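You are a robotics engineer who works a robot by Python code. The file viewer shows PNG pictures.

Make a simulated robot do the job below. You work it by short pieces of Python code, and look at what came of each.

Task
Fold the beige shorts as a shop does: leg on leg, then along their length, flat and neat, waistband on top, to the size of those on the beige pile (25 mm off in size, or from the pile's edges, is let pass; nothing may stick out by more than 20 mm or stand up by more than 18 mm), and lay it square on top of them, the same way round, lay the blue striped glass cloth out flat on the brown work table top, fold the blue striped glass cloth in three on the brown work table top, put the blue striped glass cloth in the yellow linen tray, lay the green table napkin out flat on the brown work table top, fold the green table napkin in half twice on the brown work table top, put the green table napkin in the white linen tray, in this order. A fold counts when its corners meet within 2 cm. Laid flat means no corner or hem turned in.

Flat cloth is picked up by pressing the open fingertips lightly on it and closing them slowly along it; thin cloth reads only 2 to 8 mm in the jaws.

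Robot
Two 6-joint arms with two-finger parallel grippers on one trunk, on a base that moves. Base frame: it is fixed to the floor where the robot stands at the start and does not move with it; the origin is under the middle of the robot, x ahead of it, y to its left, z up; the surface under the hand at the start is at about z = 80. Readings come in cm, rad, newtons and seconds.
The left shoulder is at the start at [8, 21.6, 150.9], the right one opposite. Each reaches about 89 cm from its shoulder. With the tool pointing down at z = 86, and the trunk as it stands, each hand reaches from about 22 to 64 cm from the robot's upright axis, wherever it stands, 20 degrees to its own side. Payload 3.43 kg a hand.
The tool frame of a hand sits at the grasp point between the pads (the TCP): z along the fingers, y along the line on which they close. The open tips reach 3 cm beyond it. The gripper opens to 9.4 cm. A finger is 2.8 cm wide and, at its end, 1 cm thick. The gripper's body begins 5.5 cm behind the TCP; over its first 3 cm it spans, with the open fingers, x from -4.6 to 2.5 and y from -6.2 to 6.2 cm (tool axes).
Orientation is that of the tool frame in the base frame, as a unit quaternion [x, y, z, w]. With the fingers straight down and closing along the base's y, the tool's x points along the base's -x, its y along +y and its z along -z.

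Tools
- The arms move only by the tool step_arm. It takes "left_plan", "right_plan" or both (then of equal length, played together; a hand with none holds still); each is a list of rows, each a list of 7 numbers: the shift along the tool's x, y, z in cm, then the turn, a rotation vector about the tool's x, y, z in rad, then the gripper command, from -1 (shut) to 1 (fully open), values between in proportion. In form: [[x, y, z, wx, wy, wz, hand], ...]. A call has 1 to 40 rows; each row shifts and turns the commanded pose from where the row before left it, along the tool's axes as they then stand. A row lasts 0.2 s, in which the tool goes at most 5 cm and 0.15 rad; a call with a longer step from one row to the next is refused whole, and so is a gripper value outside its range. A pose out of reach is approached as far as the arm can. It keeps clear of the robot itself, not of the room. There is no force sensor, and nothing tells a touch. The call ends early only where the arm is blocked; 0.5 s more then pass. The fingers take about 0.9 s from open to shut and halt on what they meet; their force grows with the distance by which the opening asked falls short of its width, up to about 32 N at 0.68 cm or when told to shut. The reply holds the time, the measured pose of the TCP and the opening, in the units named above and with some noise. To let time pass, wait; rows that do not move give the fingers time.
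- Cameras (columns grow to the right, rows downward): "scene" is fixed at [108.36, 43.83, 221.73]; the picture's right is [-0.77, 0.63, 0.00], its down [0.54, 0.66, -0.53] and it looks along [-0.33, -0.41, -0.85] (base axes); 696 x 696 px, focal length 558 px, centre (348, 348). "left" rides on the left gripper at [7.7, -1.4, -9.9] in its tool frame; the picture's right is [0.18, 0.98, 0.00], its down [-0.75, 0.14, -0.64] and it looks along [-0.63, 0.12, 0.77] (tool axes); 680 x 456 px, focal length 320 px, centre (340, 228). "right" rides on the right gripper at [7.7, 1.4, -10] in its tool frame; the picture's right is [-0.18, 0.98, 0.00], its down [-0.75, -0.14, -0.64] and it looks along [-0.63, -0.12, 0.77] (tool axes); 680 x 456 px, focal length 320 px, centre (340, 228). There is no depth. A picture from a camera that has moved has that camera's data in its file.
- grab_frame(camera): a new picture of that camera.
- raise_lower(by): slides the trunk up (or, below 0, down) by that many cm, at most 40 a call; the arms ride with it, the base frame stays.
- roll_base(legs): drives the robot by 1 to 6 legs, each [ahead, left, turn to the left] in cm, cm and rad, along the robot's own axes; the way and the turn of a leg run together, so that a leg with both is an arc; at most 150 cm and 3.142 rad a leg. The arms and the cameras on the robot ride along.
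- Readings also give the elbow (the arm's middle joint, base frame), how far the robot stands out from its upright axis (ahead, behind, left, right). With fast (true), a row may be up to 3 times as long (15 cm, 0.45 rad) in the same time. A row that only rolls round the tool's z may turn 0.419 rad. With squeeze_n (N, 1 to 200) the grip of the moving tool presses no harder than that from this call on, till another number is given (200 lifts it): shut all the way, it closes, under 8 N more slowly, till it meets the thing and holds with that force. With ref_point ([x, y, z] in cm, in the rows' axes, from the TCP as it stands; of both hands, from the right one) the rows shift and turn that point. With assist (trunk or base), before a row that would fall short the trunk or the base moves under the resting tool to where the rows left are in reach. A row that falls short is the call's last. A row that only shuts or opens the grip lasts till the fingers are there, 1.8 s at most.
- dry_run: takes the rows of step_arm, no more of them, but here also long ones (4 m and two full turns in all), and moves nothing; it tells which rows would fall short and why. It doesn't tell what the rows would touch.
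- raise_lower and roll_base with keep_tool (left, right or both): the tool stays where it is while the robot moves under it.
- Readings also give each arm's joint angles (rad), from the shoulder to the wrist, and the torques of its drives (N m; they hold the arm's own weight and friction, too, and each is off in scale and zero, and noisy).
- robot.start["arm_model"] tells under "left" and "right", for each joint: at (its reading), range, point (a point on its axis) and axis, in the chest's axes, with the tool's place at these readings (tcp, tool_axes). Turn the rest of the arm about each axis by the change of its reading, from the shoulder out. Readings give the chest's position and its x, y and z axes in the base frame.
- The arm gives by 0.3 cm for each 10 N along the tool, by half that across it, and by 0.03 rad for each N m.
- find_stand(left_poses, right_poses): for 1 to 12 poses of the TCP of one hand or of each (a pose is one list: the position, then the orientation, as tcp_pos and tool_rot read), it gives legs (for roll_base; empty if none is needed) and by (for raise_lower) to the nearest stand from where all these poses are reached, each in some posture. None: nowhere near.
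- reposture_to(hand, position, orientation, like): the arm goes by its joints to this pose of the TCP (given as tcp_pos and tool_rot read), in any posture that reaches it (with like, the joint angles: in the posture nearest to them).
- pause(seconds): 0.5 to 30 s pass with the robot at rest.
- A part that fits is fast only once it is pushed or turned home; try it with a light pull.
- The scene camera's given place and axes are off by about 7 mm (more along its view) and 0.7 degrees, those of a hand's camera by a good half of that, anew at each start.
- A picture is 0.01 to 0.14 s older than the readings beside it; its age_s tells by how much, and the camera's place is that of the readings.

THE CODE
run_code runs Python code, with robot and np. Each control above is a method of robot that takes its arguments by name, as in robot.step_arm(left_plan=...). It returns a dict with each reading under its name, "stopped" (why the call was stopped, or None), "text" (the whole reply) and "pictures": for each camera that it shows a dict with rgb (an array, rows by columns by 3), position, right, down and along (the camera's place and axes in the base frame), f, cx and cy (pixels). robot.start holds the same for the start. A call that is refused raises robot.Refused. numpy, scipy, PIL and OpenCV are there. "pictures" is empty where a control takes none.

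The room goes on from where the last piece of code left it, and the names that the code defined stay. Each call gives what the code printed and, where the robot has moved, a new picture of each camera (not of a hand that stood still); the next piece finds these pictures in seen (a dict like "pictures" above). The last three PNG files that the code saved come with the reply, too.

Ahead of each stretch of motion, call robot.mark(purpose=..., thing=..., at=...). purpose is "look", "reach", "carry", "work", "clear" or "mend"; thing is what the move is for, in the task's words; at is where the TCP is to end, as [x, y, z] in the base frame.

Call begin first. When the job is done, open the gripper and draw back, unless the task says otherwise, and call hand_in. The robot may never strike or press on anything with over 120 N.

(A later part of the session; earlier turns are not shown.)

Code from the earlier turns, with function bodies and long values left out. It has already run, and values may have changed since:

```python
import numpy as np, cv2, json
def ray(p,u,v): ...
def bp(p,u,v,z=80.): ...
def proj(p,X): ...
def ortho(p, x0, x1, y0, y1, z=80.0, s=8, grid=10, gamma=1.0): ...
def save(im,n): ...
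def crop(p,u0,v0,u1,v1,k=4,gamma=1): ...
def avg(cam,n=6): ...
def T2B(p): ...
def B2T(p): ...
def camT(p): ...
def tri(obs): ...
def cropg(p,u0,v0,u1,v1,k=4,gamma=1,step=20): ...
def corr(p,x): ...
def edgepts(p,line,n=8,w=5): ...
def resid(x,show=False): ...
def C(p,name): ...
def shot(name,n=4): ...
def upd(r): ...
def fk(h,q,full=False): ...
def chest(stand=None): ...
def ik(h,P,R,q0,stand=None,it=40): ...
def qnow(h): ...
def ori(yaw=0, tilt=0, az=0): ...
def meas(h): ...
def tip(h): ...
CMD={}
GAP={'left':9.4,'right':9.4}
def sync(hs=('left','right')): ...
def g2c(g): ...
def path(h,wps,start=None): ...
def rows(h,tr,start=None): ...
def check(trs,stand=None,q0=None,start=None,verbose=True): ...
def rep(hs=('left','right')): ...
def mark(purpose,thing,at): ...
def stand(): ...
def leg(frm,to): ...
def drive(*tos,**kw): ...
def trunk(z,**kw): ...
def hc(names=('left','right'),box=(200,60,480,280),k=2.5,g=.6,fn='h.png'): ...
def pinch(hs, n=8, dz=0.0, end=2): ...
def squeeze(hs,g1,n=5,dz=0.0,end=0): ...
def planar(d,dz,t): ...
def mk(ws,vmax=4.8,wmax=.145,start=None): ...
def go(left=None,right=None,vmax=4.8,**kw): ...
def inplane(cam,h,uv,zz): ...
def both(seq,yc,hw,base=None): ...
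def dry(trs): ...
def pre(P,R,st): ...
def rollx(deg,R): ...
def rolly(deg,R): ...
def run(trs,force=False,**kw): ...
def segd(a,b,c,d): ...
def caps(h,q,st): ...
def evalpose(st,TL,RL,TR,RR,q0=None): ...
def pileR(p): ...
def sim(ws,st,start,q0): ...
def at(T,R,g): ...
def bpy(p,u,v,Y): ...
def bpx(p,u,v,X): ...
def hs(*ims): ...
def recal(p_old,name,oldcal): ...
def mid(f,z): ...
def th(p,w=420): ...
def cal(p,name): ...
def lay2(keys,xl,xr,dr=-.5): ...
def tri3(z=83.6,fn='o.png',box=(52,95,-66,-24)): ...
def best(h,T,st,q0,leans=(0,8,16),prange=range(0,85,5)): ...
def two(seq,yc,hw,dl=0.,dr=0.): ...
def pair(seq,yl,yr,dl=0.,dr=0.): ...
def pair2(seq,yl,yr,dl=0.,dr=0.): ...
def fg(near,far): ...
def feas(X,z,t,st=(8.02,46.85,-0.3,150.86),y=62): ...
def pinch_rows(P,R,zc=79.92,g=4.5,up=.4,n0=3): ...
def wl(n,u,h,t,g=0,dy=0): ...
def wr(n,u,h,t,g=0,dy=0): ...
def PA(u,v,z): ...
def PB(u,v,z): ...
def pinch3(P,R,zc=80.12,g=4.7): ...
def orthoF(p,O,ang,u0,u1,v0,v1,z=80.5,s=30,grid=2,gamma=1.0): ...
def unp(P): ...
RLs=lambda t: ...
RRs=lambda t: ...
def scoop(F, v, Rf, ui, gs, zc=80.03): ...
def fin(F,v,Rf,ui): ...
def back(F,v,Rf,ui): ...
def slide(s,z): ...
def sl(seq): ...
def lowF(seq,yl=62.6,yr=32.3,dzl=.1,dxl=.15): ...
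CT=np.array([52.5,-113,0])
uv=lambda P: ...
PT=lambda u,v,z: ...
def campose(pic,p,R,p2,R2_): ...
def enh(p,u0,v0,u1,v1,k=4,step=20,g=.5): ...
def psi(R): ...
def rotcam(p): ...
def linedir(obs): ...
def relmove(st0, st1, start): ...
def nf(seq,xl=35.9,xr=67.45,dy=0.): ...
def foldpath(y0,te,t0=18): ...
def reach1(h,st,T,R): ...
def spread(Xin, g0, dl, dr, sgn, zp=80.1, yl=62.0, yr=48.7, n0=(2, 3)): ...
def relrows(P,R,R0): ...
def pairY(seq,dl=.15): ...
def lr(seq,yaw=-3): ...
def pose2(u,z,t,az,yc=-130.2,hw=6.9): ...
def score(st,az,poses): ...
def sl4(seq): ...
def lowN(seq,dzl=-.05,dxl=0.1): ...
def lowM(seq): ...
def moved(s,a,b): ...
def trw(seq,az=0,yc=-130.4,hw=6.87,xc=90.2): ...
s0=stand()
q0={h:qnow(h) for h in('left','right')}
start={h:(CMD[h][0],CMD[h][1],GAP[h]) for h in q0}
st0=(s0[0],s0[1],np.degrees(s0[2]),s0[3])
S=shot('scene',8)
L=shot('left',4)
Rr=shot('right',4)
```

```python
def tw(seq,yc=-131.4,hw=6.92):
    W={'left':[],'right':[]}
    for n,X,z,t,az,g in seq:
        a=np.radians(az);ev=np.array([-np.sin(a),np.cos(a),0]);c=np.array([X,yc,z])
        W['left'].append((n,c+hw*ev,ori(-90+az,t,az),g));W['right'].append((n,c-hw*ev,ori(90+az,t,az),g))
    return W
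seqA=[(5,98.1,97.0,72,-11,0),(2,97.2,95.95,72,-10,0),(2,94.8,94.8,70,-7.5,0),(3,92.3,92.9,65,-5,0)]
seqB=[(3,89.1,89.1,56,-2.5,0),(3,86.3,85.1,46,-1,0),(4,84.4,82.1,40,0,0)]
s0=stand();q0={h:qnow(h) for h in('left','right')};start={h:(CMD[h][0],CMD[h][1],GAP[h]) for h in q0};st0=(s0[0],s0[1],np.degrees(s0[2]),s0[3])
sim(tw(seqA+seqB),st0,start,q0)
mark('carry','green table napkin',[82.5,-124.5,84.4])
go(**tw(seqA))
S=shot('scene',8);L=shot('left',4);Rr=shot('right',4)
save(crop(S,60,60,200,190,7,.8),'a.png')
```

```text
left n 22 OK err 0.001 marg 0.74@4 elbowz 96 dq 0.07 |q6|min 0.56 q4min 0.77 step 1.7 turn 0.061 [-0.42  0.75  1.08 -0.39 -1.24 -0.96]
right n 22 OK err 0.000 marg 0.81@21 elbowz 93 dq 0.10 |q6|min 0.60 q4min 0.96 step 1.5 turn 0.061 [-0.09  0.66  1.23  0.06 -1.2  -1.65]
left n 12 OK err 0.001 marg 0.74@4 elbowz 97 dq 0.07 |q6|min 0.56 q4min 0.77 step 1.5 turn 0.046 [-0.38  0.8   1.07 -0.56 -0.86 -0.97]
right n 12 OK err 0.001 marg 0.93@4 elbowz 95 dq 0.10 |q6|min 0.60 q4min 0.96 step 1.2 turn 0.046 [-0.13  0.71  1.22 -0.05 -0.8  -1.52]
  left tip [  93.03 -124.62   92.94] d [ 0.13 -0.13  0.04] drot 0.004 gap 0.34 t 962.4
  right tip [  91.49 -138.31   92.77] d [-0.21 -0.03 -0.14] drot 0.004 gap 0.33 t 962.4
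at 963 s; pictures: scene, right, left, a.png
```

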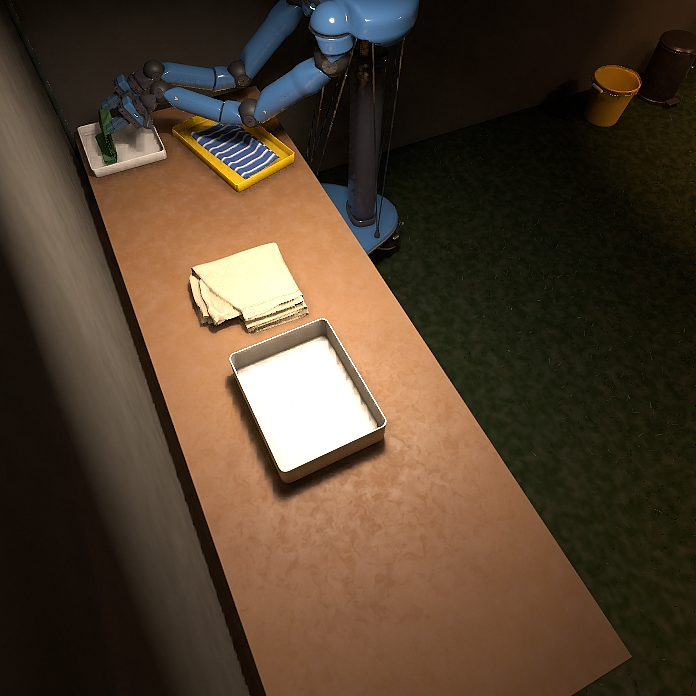

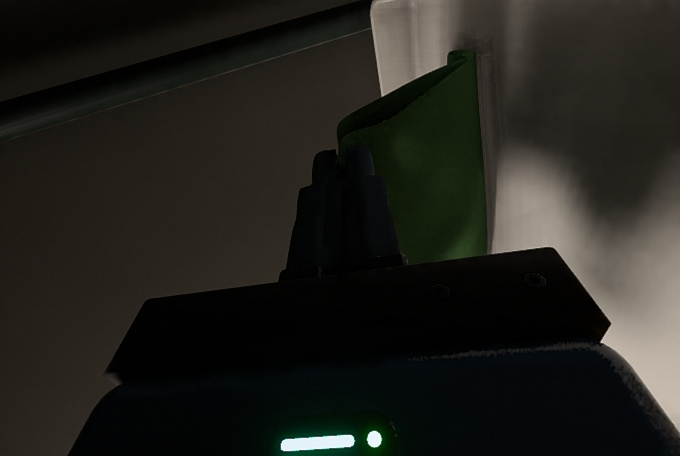

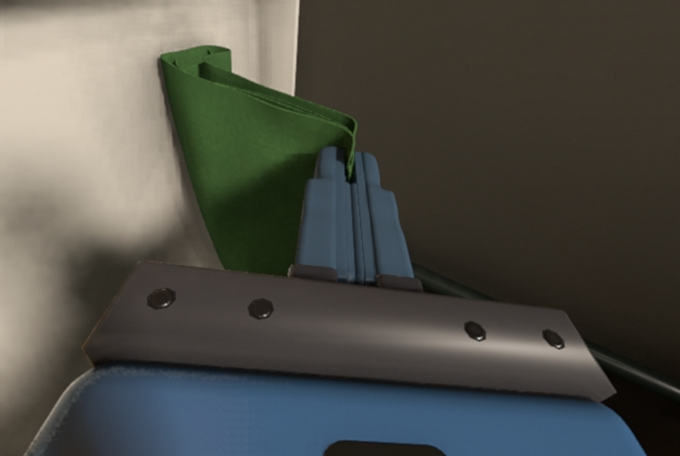

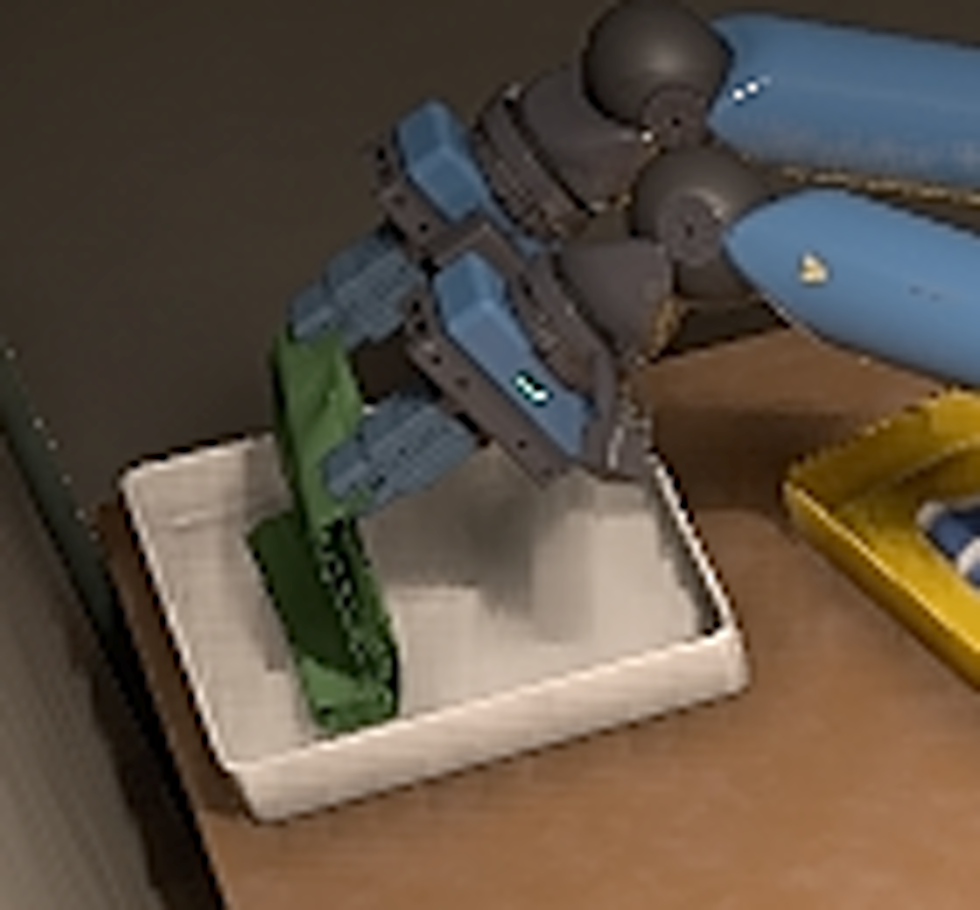

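```python
print('tail L',tri([(S,60+320/7,60+722/7),(L,228,47)]),[bp(L,228,47,z).round(1) for z in(80.8,81.3,81.8)],'heel',bp(L,161,56,80.6).round(1))
print('tail R',[bp(Rr,449,52,z).round(1) for z in(80.8,81.3)],bp(S,60+247/7,60+530/7,81).round(1),'heel',bp(Rr,475,52,80.6).round(1))
print('rim R',bp(Rr,371,10,83.5).round(1),bp(Rr,381,90,83.5).round(1),'L',bp(L,299,5,83.5).round(1),bp(L,295,90,83.5).round(1))
save(hs(cropg(L,140,20,380,200,3.5,.7),cropg(Rr,300,10,540,190,3.5,.45)),'a.png')
```

```text
tail L (array([  98.63, -122.52,   81.69]), array([0.46, 0.46])) [array([ 100.2, -123.3,   80.8]), array([  99.7, -123.1,   81.3]), array([  99.1, -122.9,   81.8])] heel [  95.  -122.9   80.6]
tail R [array([  98.5, -140.4,   80.8]), array([  97.9, -140.6,   81.3])] [  98.4 -140.2   81. ] heel [  96.3 -140.4   80.6]
rim R [ 103.7 -143.8   83.5] [ 103.9 -138.1   83.5] L [ 104.7 -120.7   83.5] [ 104.8 -126.7   83.5]
at 963 s; pictures: a.png
```

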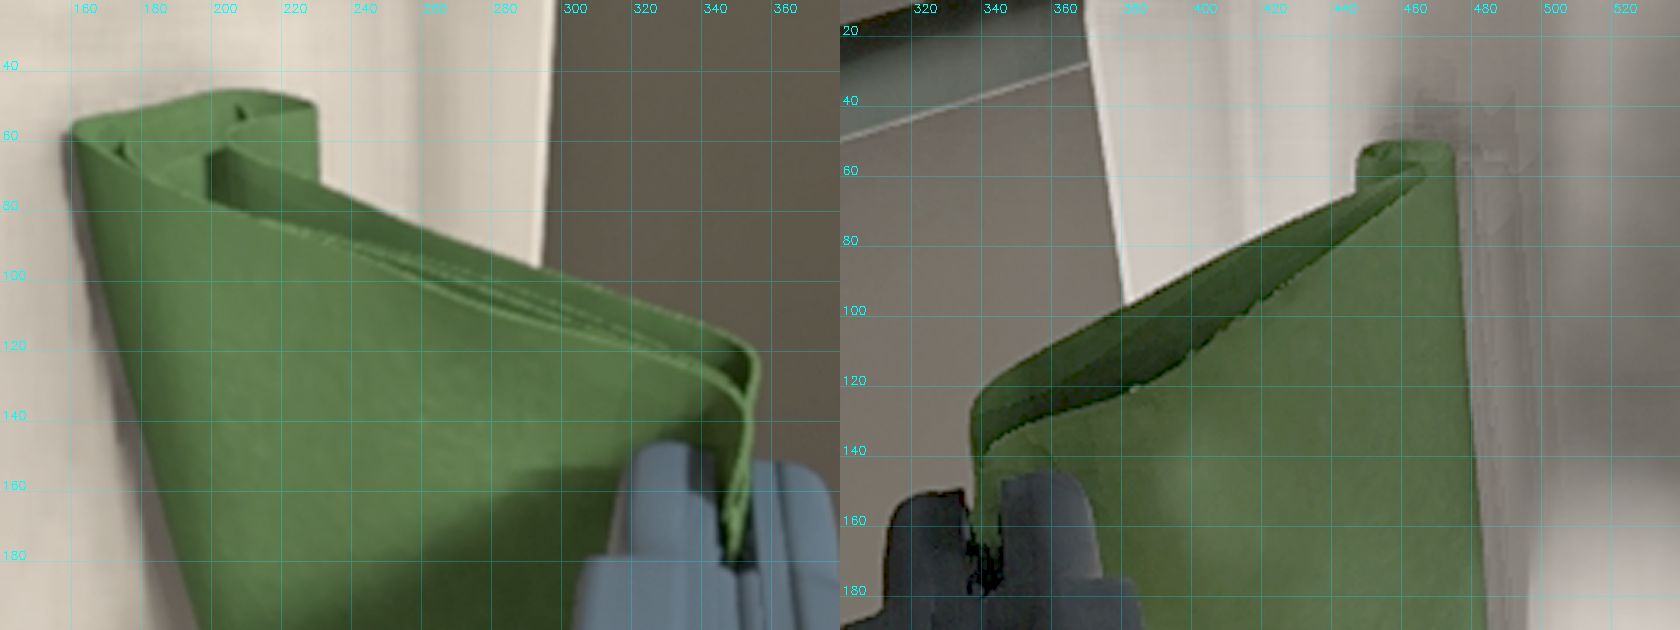

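```python
go(**tw([(3,89.8,89.2,56,-3.5,0),(3,86.6,85.6,46,-2,0),(3,84.1,82.9,38,-1,0),(3,82.95,82.0,35,-.5,0)],hw=6.95))
S=shot('scene',8);L=shot('left',4);Rr=shot('right',4)
save(crop(S,60,60,200,190,7,.8),'a.png')
save(hs(ortho(L,74,106,-132,-114,80.8,26,2,1.),ortho(Rr,74,106,-148,-130,80.8,26,2,.7)),'b.png')
```

```text
left n 12 OK err 0.001 marg 0.67@11 elbowz 96 dq 0.06 |q6|min 0.90 q4min 1.07 step 1.7 turn 0.060 [-0.42  0.76  1.09 -0.33 -1.33 -0.99]
right n 12 OK err 0.001 marg 0.69@11 elbowz 94 dq 0.06 |q6|min 0.85 q4min 1.23 step 1.6 turn 0.060 [-0.1   0.67  1.25  0.04 -1.31 -1.64]
  left tip [  83.15 -124.62   81.91] d [ 0.14 -0.17 -0.09] drot 0.002 gap 0.34 t 966.0
  right tip [  82.76 -138.35   81.82] d [-0.12 -0.   -0.17] drot 0.005 gap 0.3 t 966.0
at 966 s; pictures: scene, right, left, a.png, b.png
```

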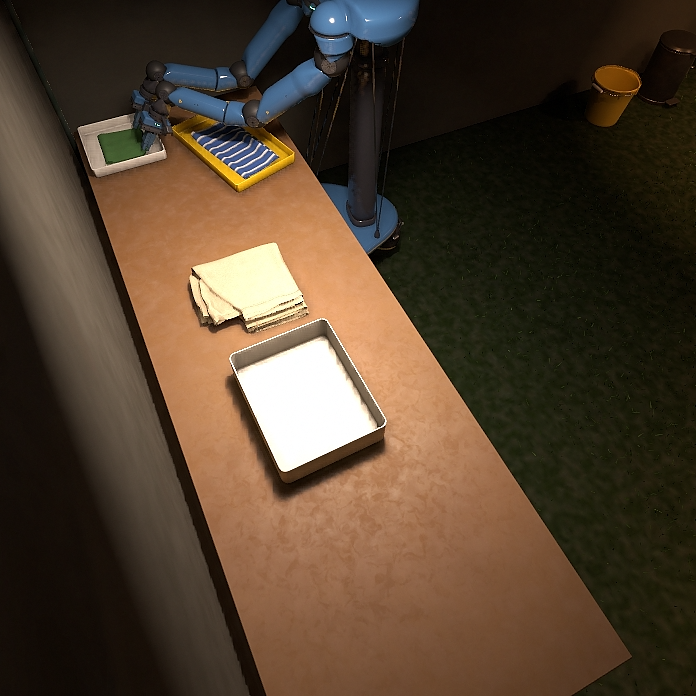

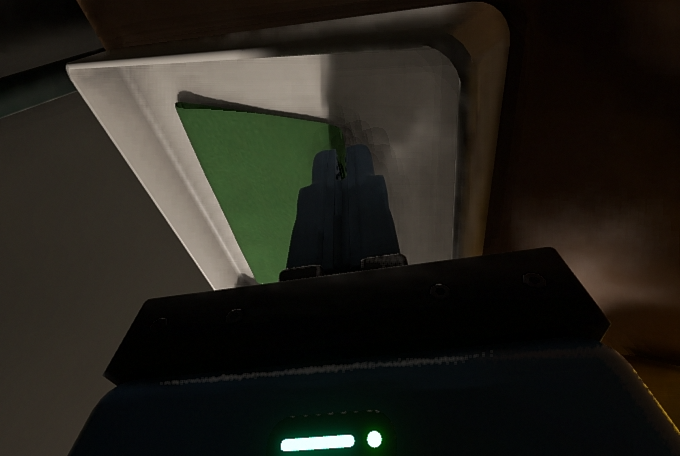

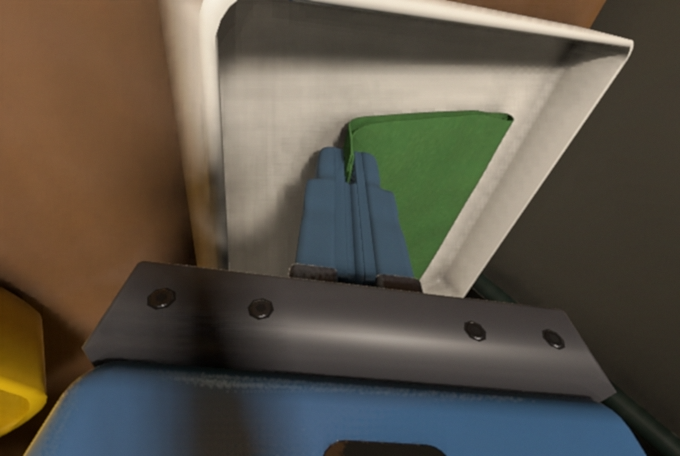

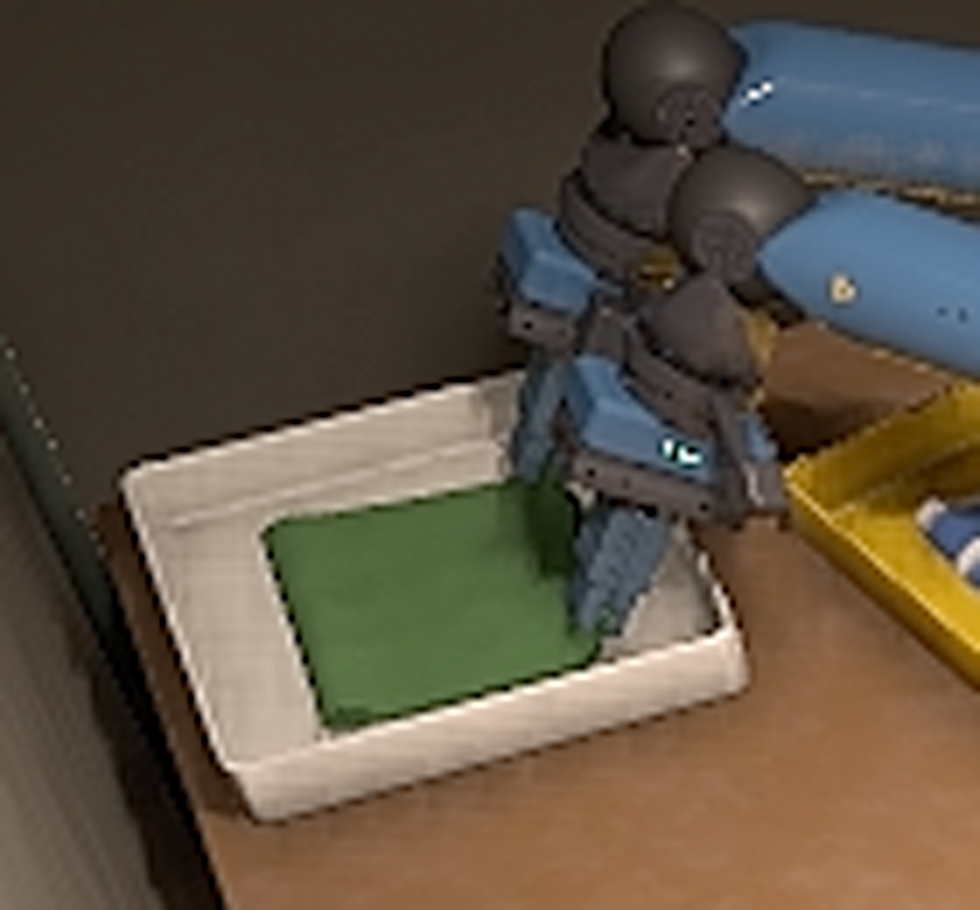

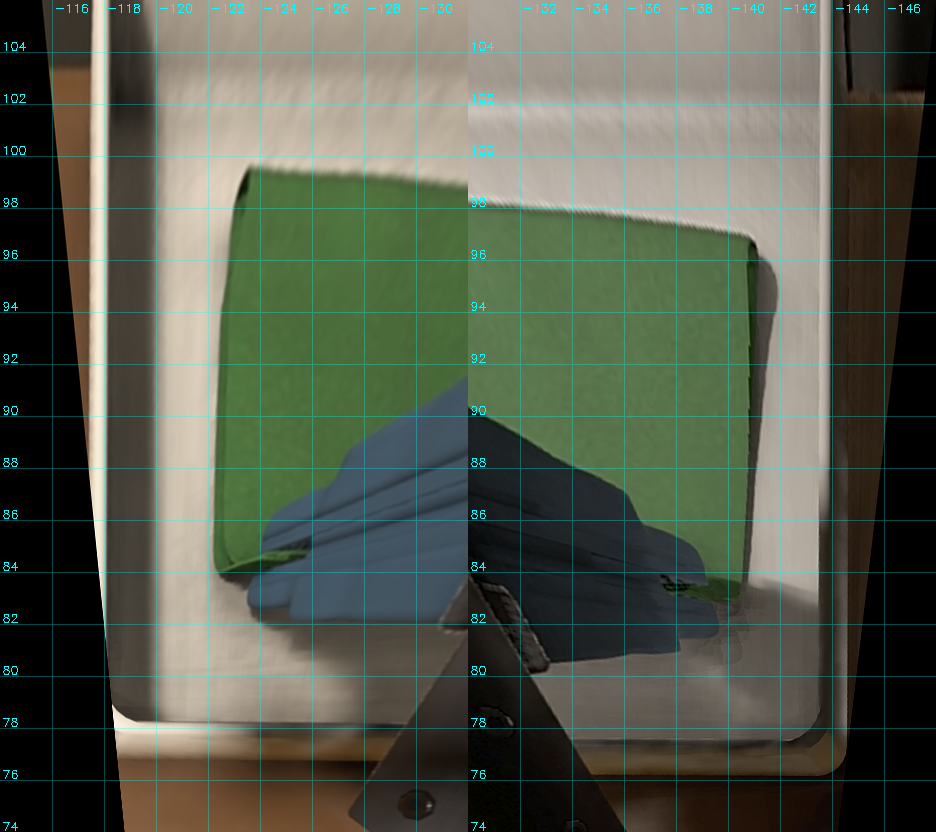

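```python
mark('clear','green table napkin',[80,-124.5,95])
go(**tw([(2,83.05,82.1,35,0,.8),(3,83.05,82.25,34,0,2.0),(1,82.95,82.27,34,0,2.0),(5,81.1,82.55,25,0,2.0),(3,80.9,85,21,0,2.0),(5,80.5,92,24,0,5.0)],hw=6.95))
S=shot('scene',8);L=shot('left',6);Rr=shot('right',6)
save(crop(S,60,60,200,190,7,.8),'a.png')
save(hs(ortho(L,74,106,-132,-114,80.8,26,2,1.),ortho(Rr,74,106,-148,-130,80.8,26,2,.7)),'b.png')
```

```text
left n 19 OK err 0.001 marg 0.27@18 elbowz 96 dq 0.04 |q6|min 1.34 q4min 1.02 step 1.8 turn 0.036 [-0.41  0.92  1.18 -0.23 -1.74 -1.07]
right n 19 OK err 0.001 marg 0.26@18 elbowz 94 dq 0.04 |q6|min 1.31 q4min 1.16 step 1.8 turn 0.036 [-0.1   0.85  1.31  0.03 -1.75 -1.64]
  left tip [  80.55 -124.55   92.01] d [ 0.06 -0.09  0.02] drot 0.006 gap 4.96 t 970.2
  right tip [  80.23 -138.2    91.96] d [-0.25  0.14 -0.03] drot 0.008 gap 5.03 t 970.2
at 970 s; pictures: scene, right, left, a.png, b.png
```

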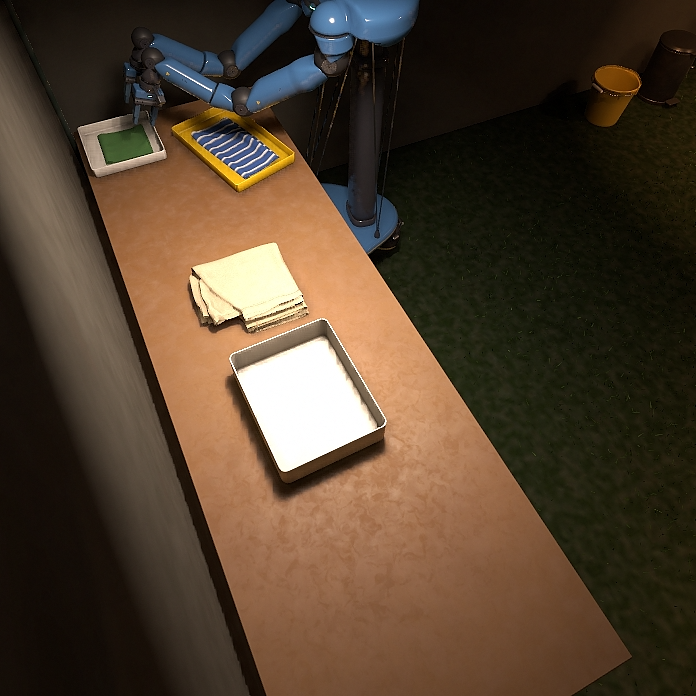

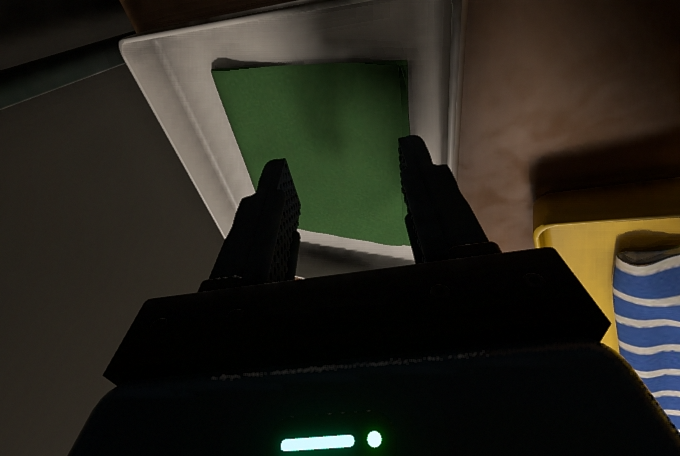

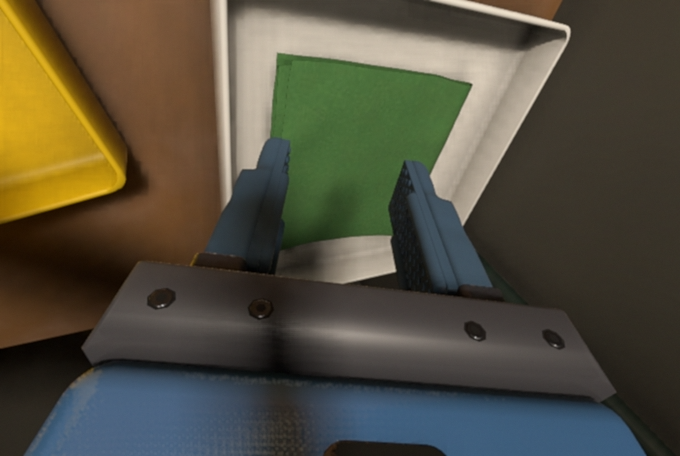

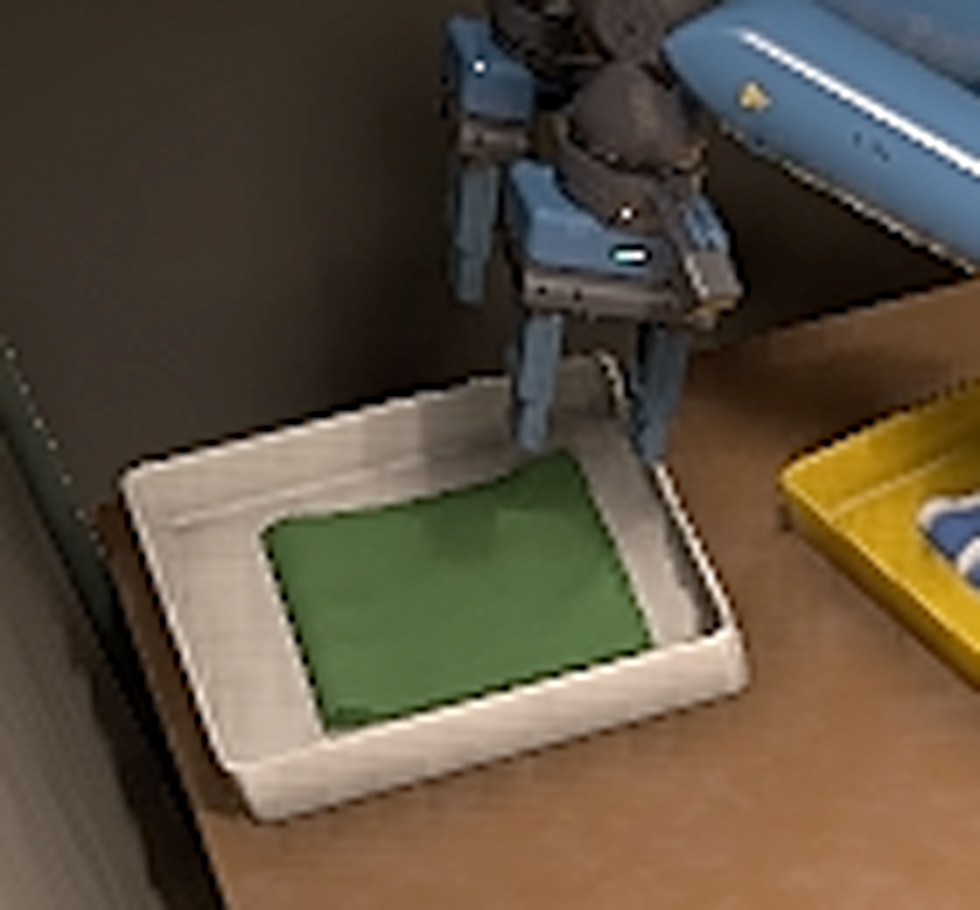

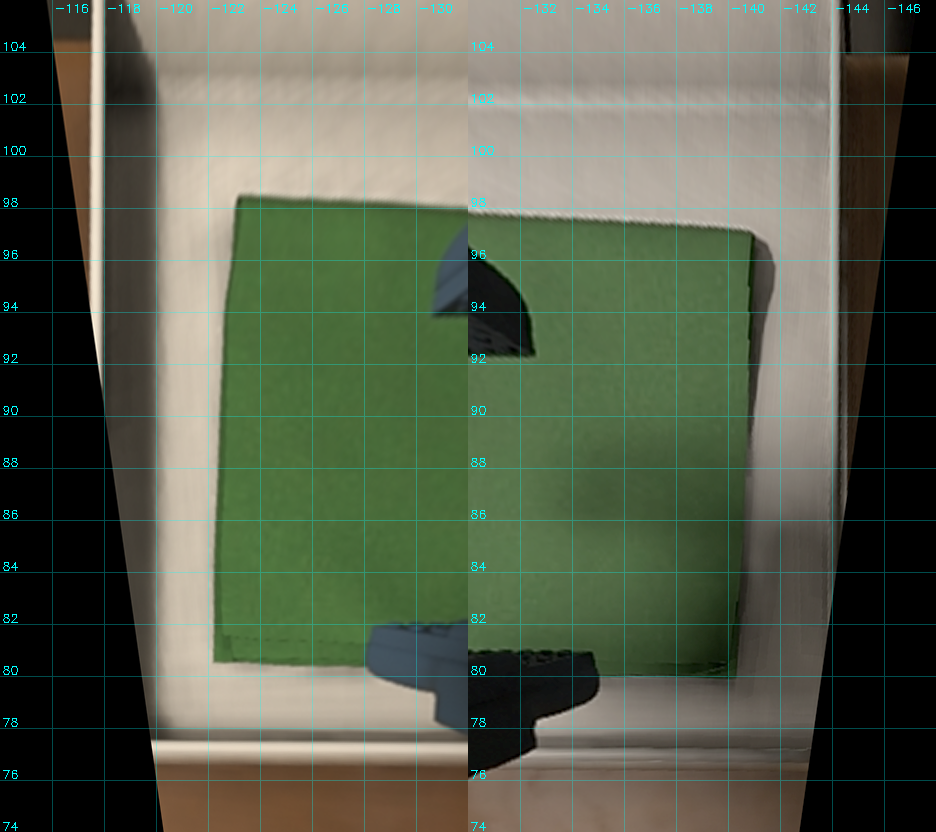

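```python
L=shot('left',16);Rr=shot('right',16);S=shot('scene',16)
save(hs(ortho(L,78,86,-128,-120,80.8,100,1,.8),ortho(Rr,78,86,-143,-135,80.9,100,1,.4)),'a.png')
save(cropg(S,90,115,160,170,14,.9,10),'b.png')
for nm,s,r in(('near right',(141.2,124.3),(407,61)),):
    print(nm,tri([(S,*s),(Rr,*r)]))
print(bp(S,141.2,124.3,80.9).round(1),bp(S,141.2,124.3,81.9).round(1))
```

```text
near right (array([  80.3 , -140.22,   80.66]), array([0.34, 0.34]))
[  80.6 -140.    80.9] [  80.7 -138.6   81.9]
at 970 s; pictures: a.png, b.png
```

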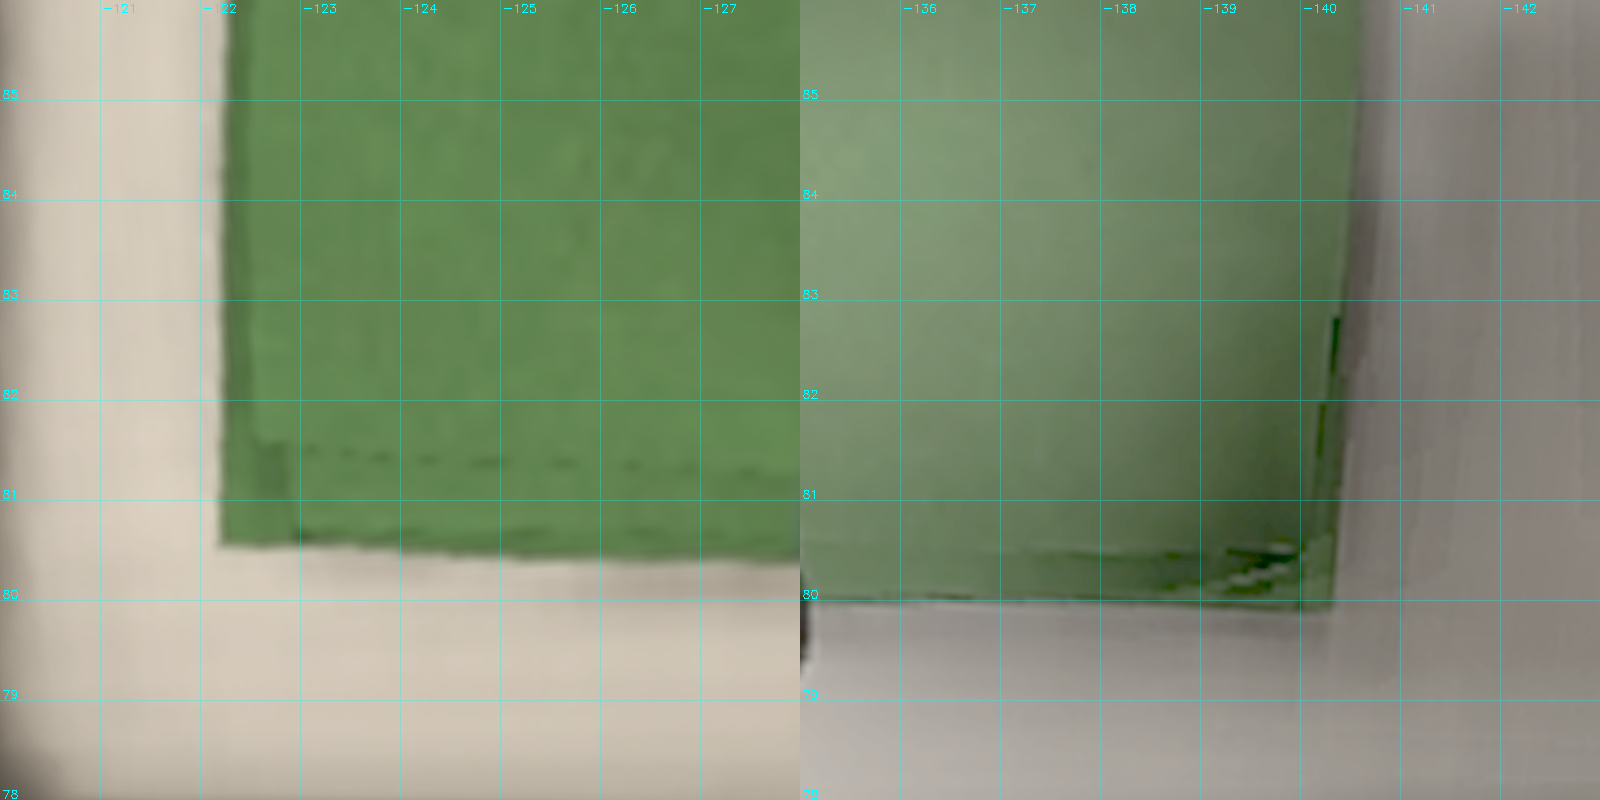

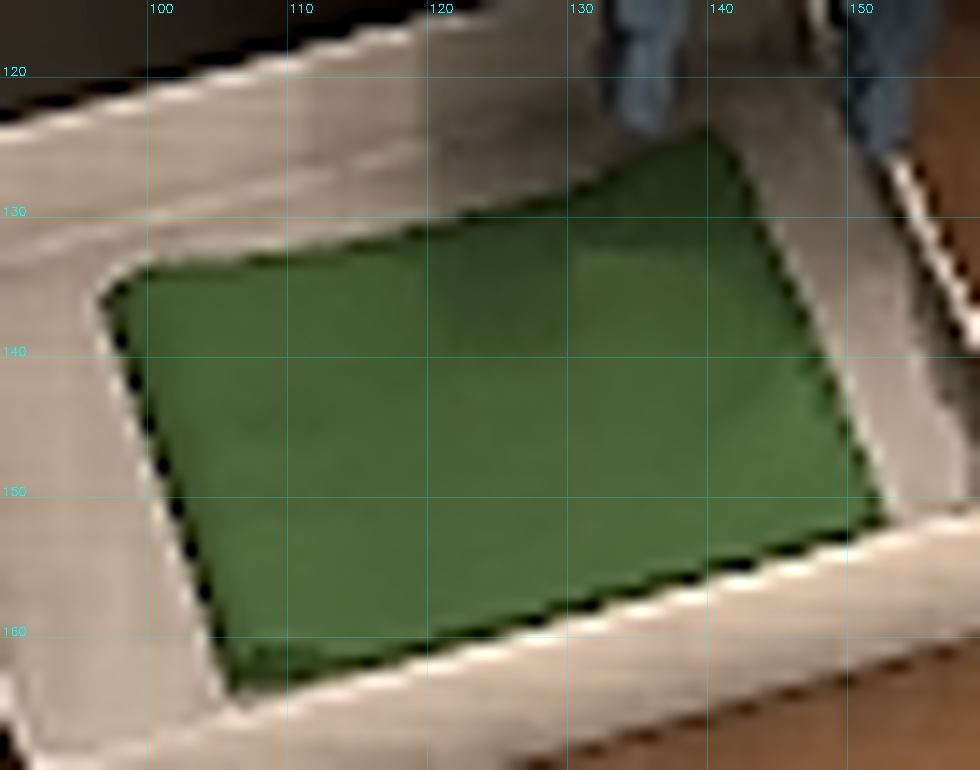

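```python
mark('clear','green table napkin',[50,-108,106])
trunk(141)
w=dict(left=[(10,[52,-107,103],ori(-100,15,-10),9.4)],right=[(10,[49,-126,103],ori(80,15,-10),9.4)])
trs=mk(w);check(trs);dry(trs)
```

```text
trunk 140.6 None
left n 11 BAD err 0.001 marg -0.15@10 elbowz 105 dq 0.17 |q6|min 1.76 q4min 1.22 step 4.7 turn 0.026 [-0.35  0.05  2.36 -0.11 -2.16 -1.29]
right n 11 BAD err 0.000 marg -0.15@10 elbowz 105 dq 0.14 |q6|min 1.79 q4min 1.35 step 4.7 turn 0.026 [-0.46  0.09  2.31 -0.14 -2.16 -1.2 ]
left hand would fall short: row 5, 6, 7, 8, 9, 10 (row 5: joint 5 at its end (1 is at the shoulder); short by 0.9 cm and 0.0 rad; the last pose is in reach with the trunk moved by 5.0 cm; with assist the robot looks for a place from which the rows are in reach)
right hand would fall short: row 6, 7, 8, 9, 10 (row 6: joint 5 at its end (1 is at the shoulder); short by 4.6 cm and 0.035 rad; the last pose is in reach with the trunk moved by 5.0 cm; with assist the robot looks for a place from which the rows are in reach)
at 973 s; pictures: scene, right, left
```

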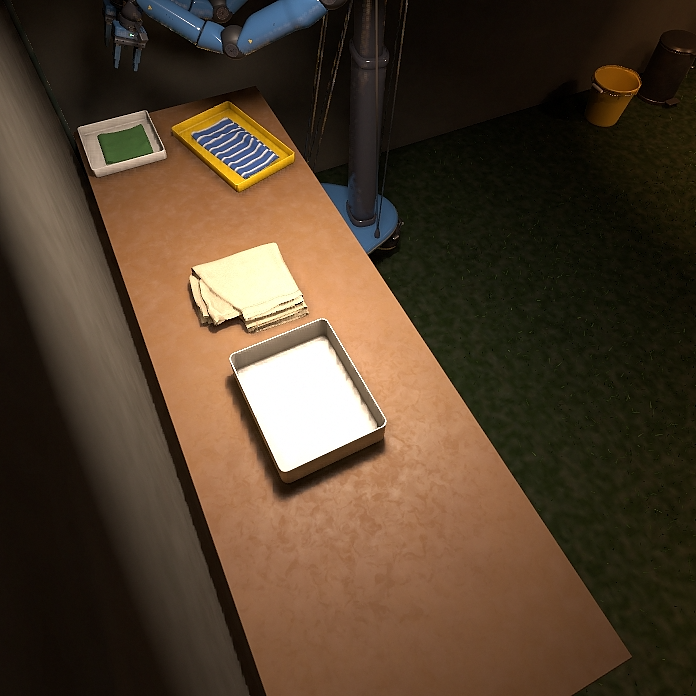

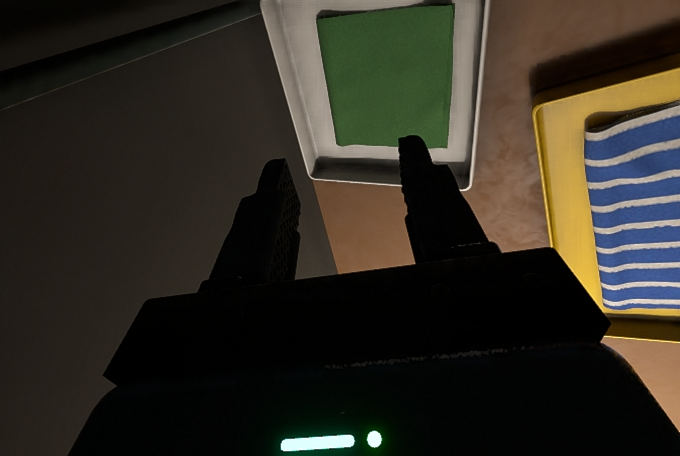

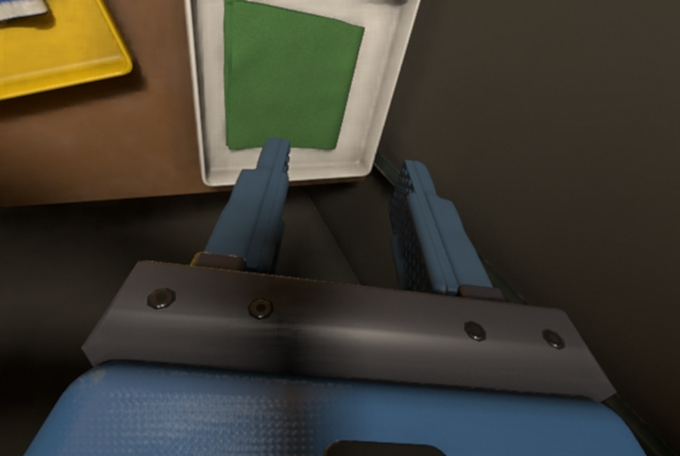

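```python
w=dict(left=[(10,[54,-107,103],ori(-100,32,-10),9.4)],right=[(10,[51,-126,103],ori(80,32,-10),9.4)])
go(**w)
S=shot('scene',12);L=shot('left',8);Rr=shot('right',8)
save(hs(orthoF(L,CT,16,-15,15,-24,24,81,18,5,.9),orthoF(Rr,CT,16,-15,15,-24,24,81,18,5,.6)),'a.png')
save(crop(S,170,220,330,350,7,1.3),'b.png')
```

```text
left n 11 OK err 0.001 marg 0.09@5 elbowz 104 dq 0.18 |q6|min 1.75 q4min 1.23 step 4.6 turn 0.026 [-0.4  -0.12  2.44 -0.21 -1.79 -1.27]
right n 11 OK err 0.001 marg 0.11@5 elbowz 104 dq 0.15 |q6|min 1.78 q4min 1.37 step 4.6 turn 0.026 [-0.54 -0.06  2.37 -0.29 -1.81 -1.17]
  left tip [  53.84 -107.29  103.19] d [-0.16 -0.3   0.2 ] drot 0.006 gap 9.4 t 976.2
  right tip [  50.98 -126.07  102.88] d [-0.04 -0.06 -0.13] drot 0.008 gap 9.4 t 976.2
at 976 s; pictures: scene, right, left, a.png, b.png
```

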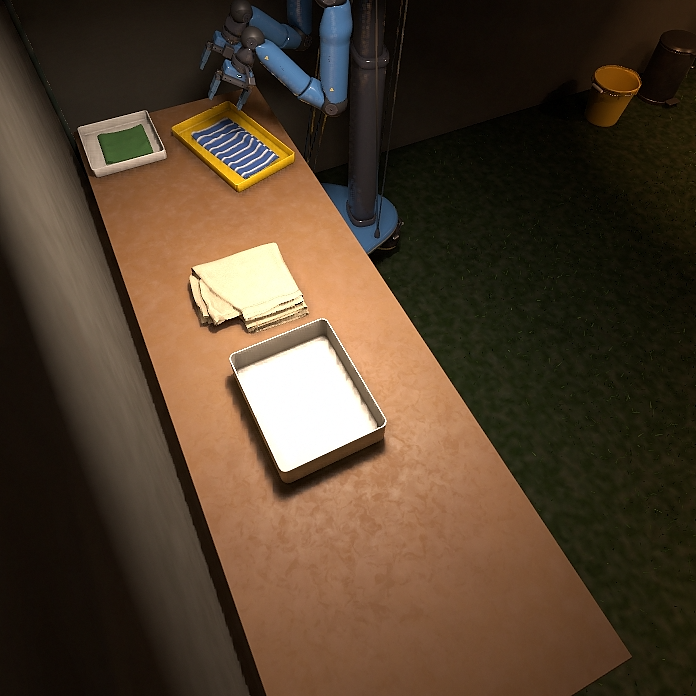

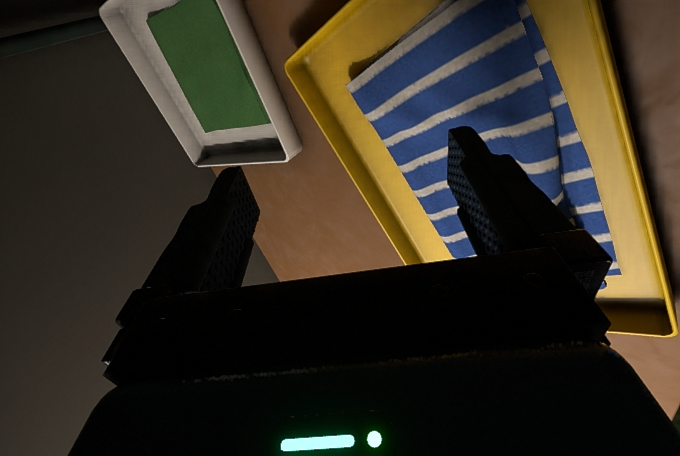

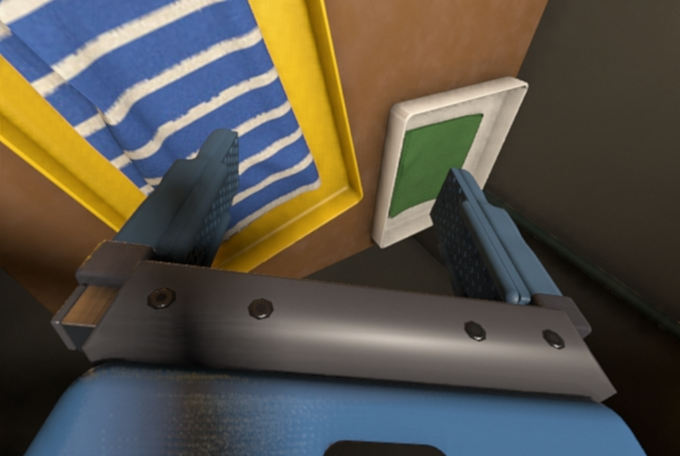

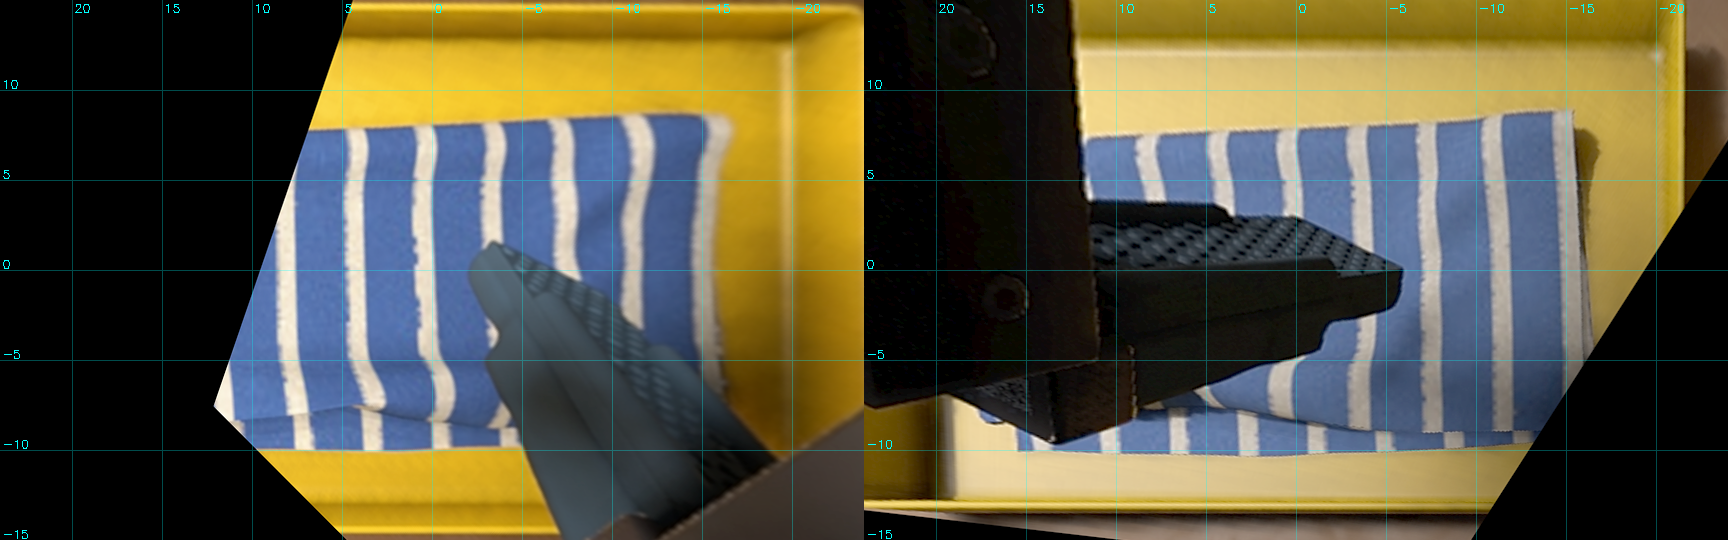

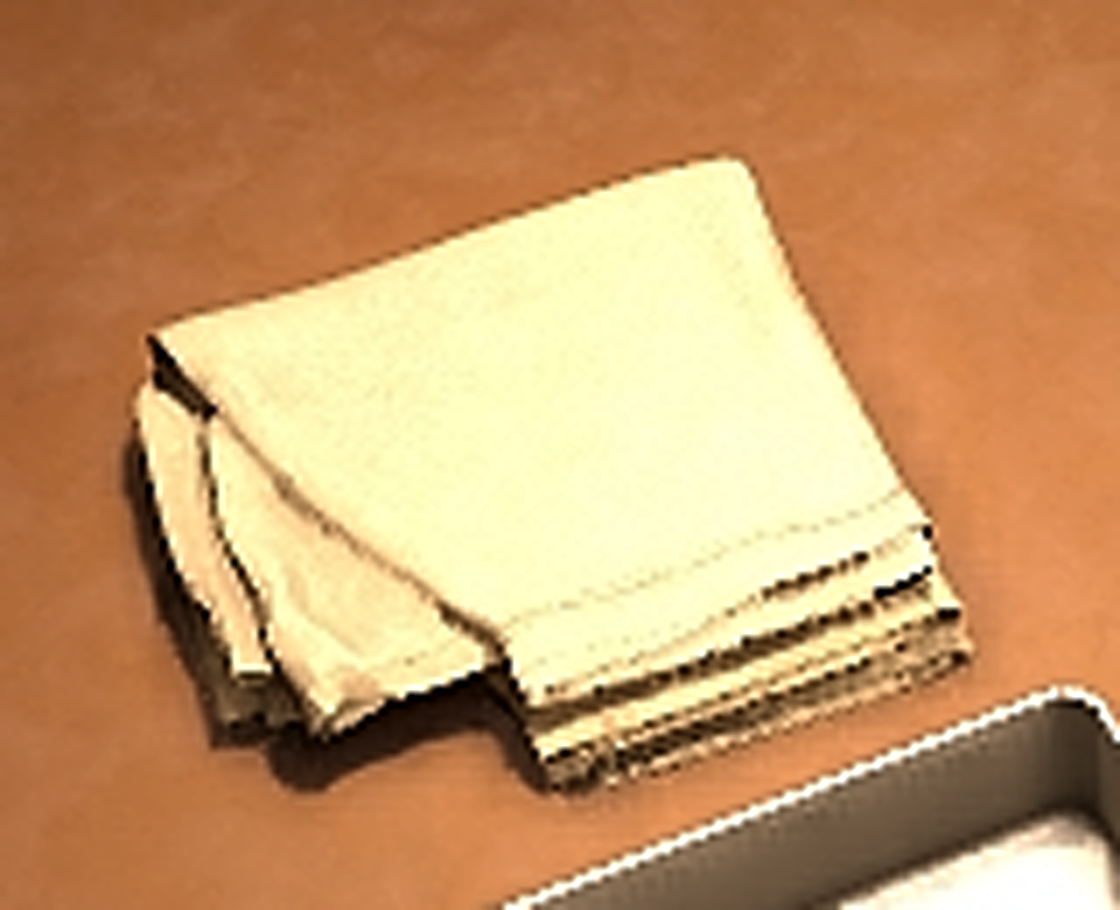

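```python
P0=robot.start['pictures']['scene'];S0=dict(S);S0['rgb']=P0['rgb']
save(hs(P0['rgb'],S['rgb']),'a.png')
save(hs(ortho(S0,52,95,-65,-22,83.5,18,5,1.6),ortho(S,52,95,-65,-22,85,18,5,1.6)),'b.png')
rep()
```

```text
left tip [  53.84 -107.29  103.19] d [-0.16 -0.3   0.2 ] drot 0.006 gap 9.4 t 976.2
  right tip [  50.98 -126.07  102.88] d [-0.04 -0.06 -0.13] drot 0.008 gap 9.4 t 976.2
at 976 s; pictures: a.png, b.png
```

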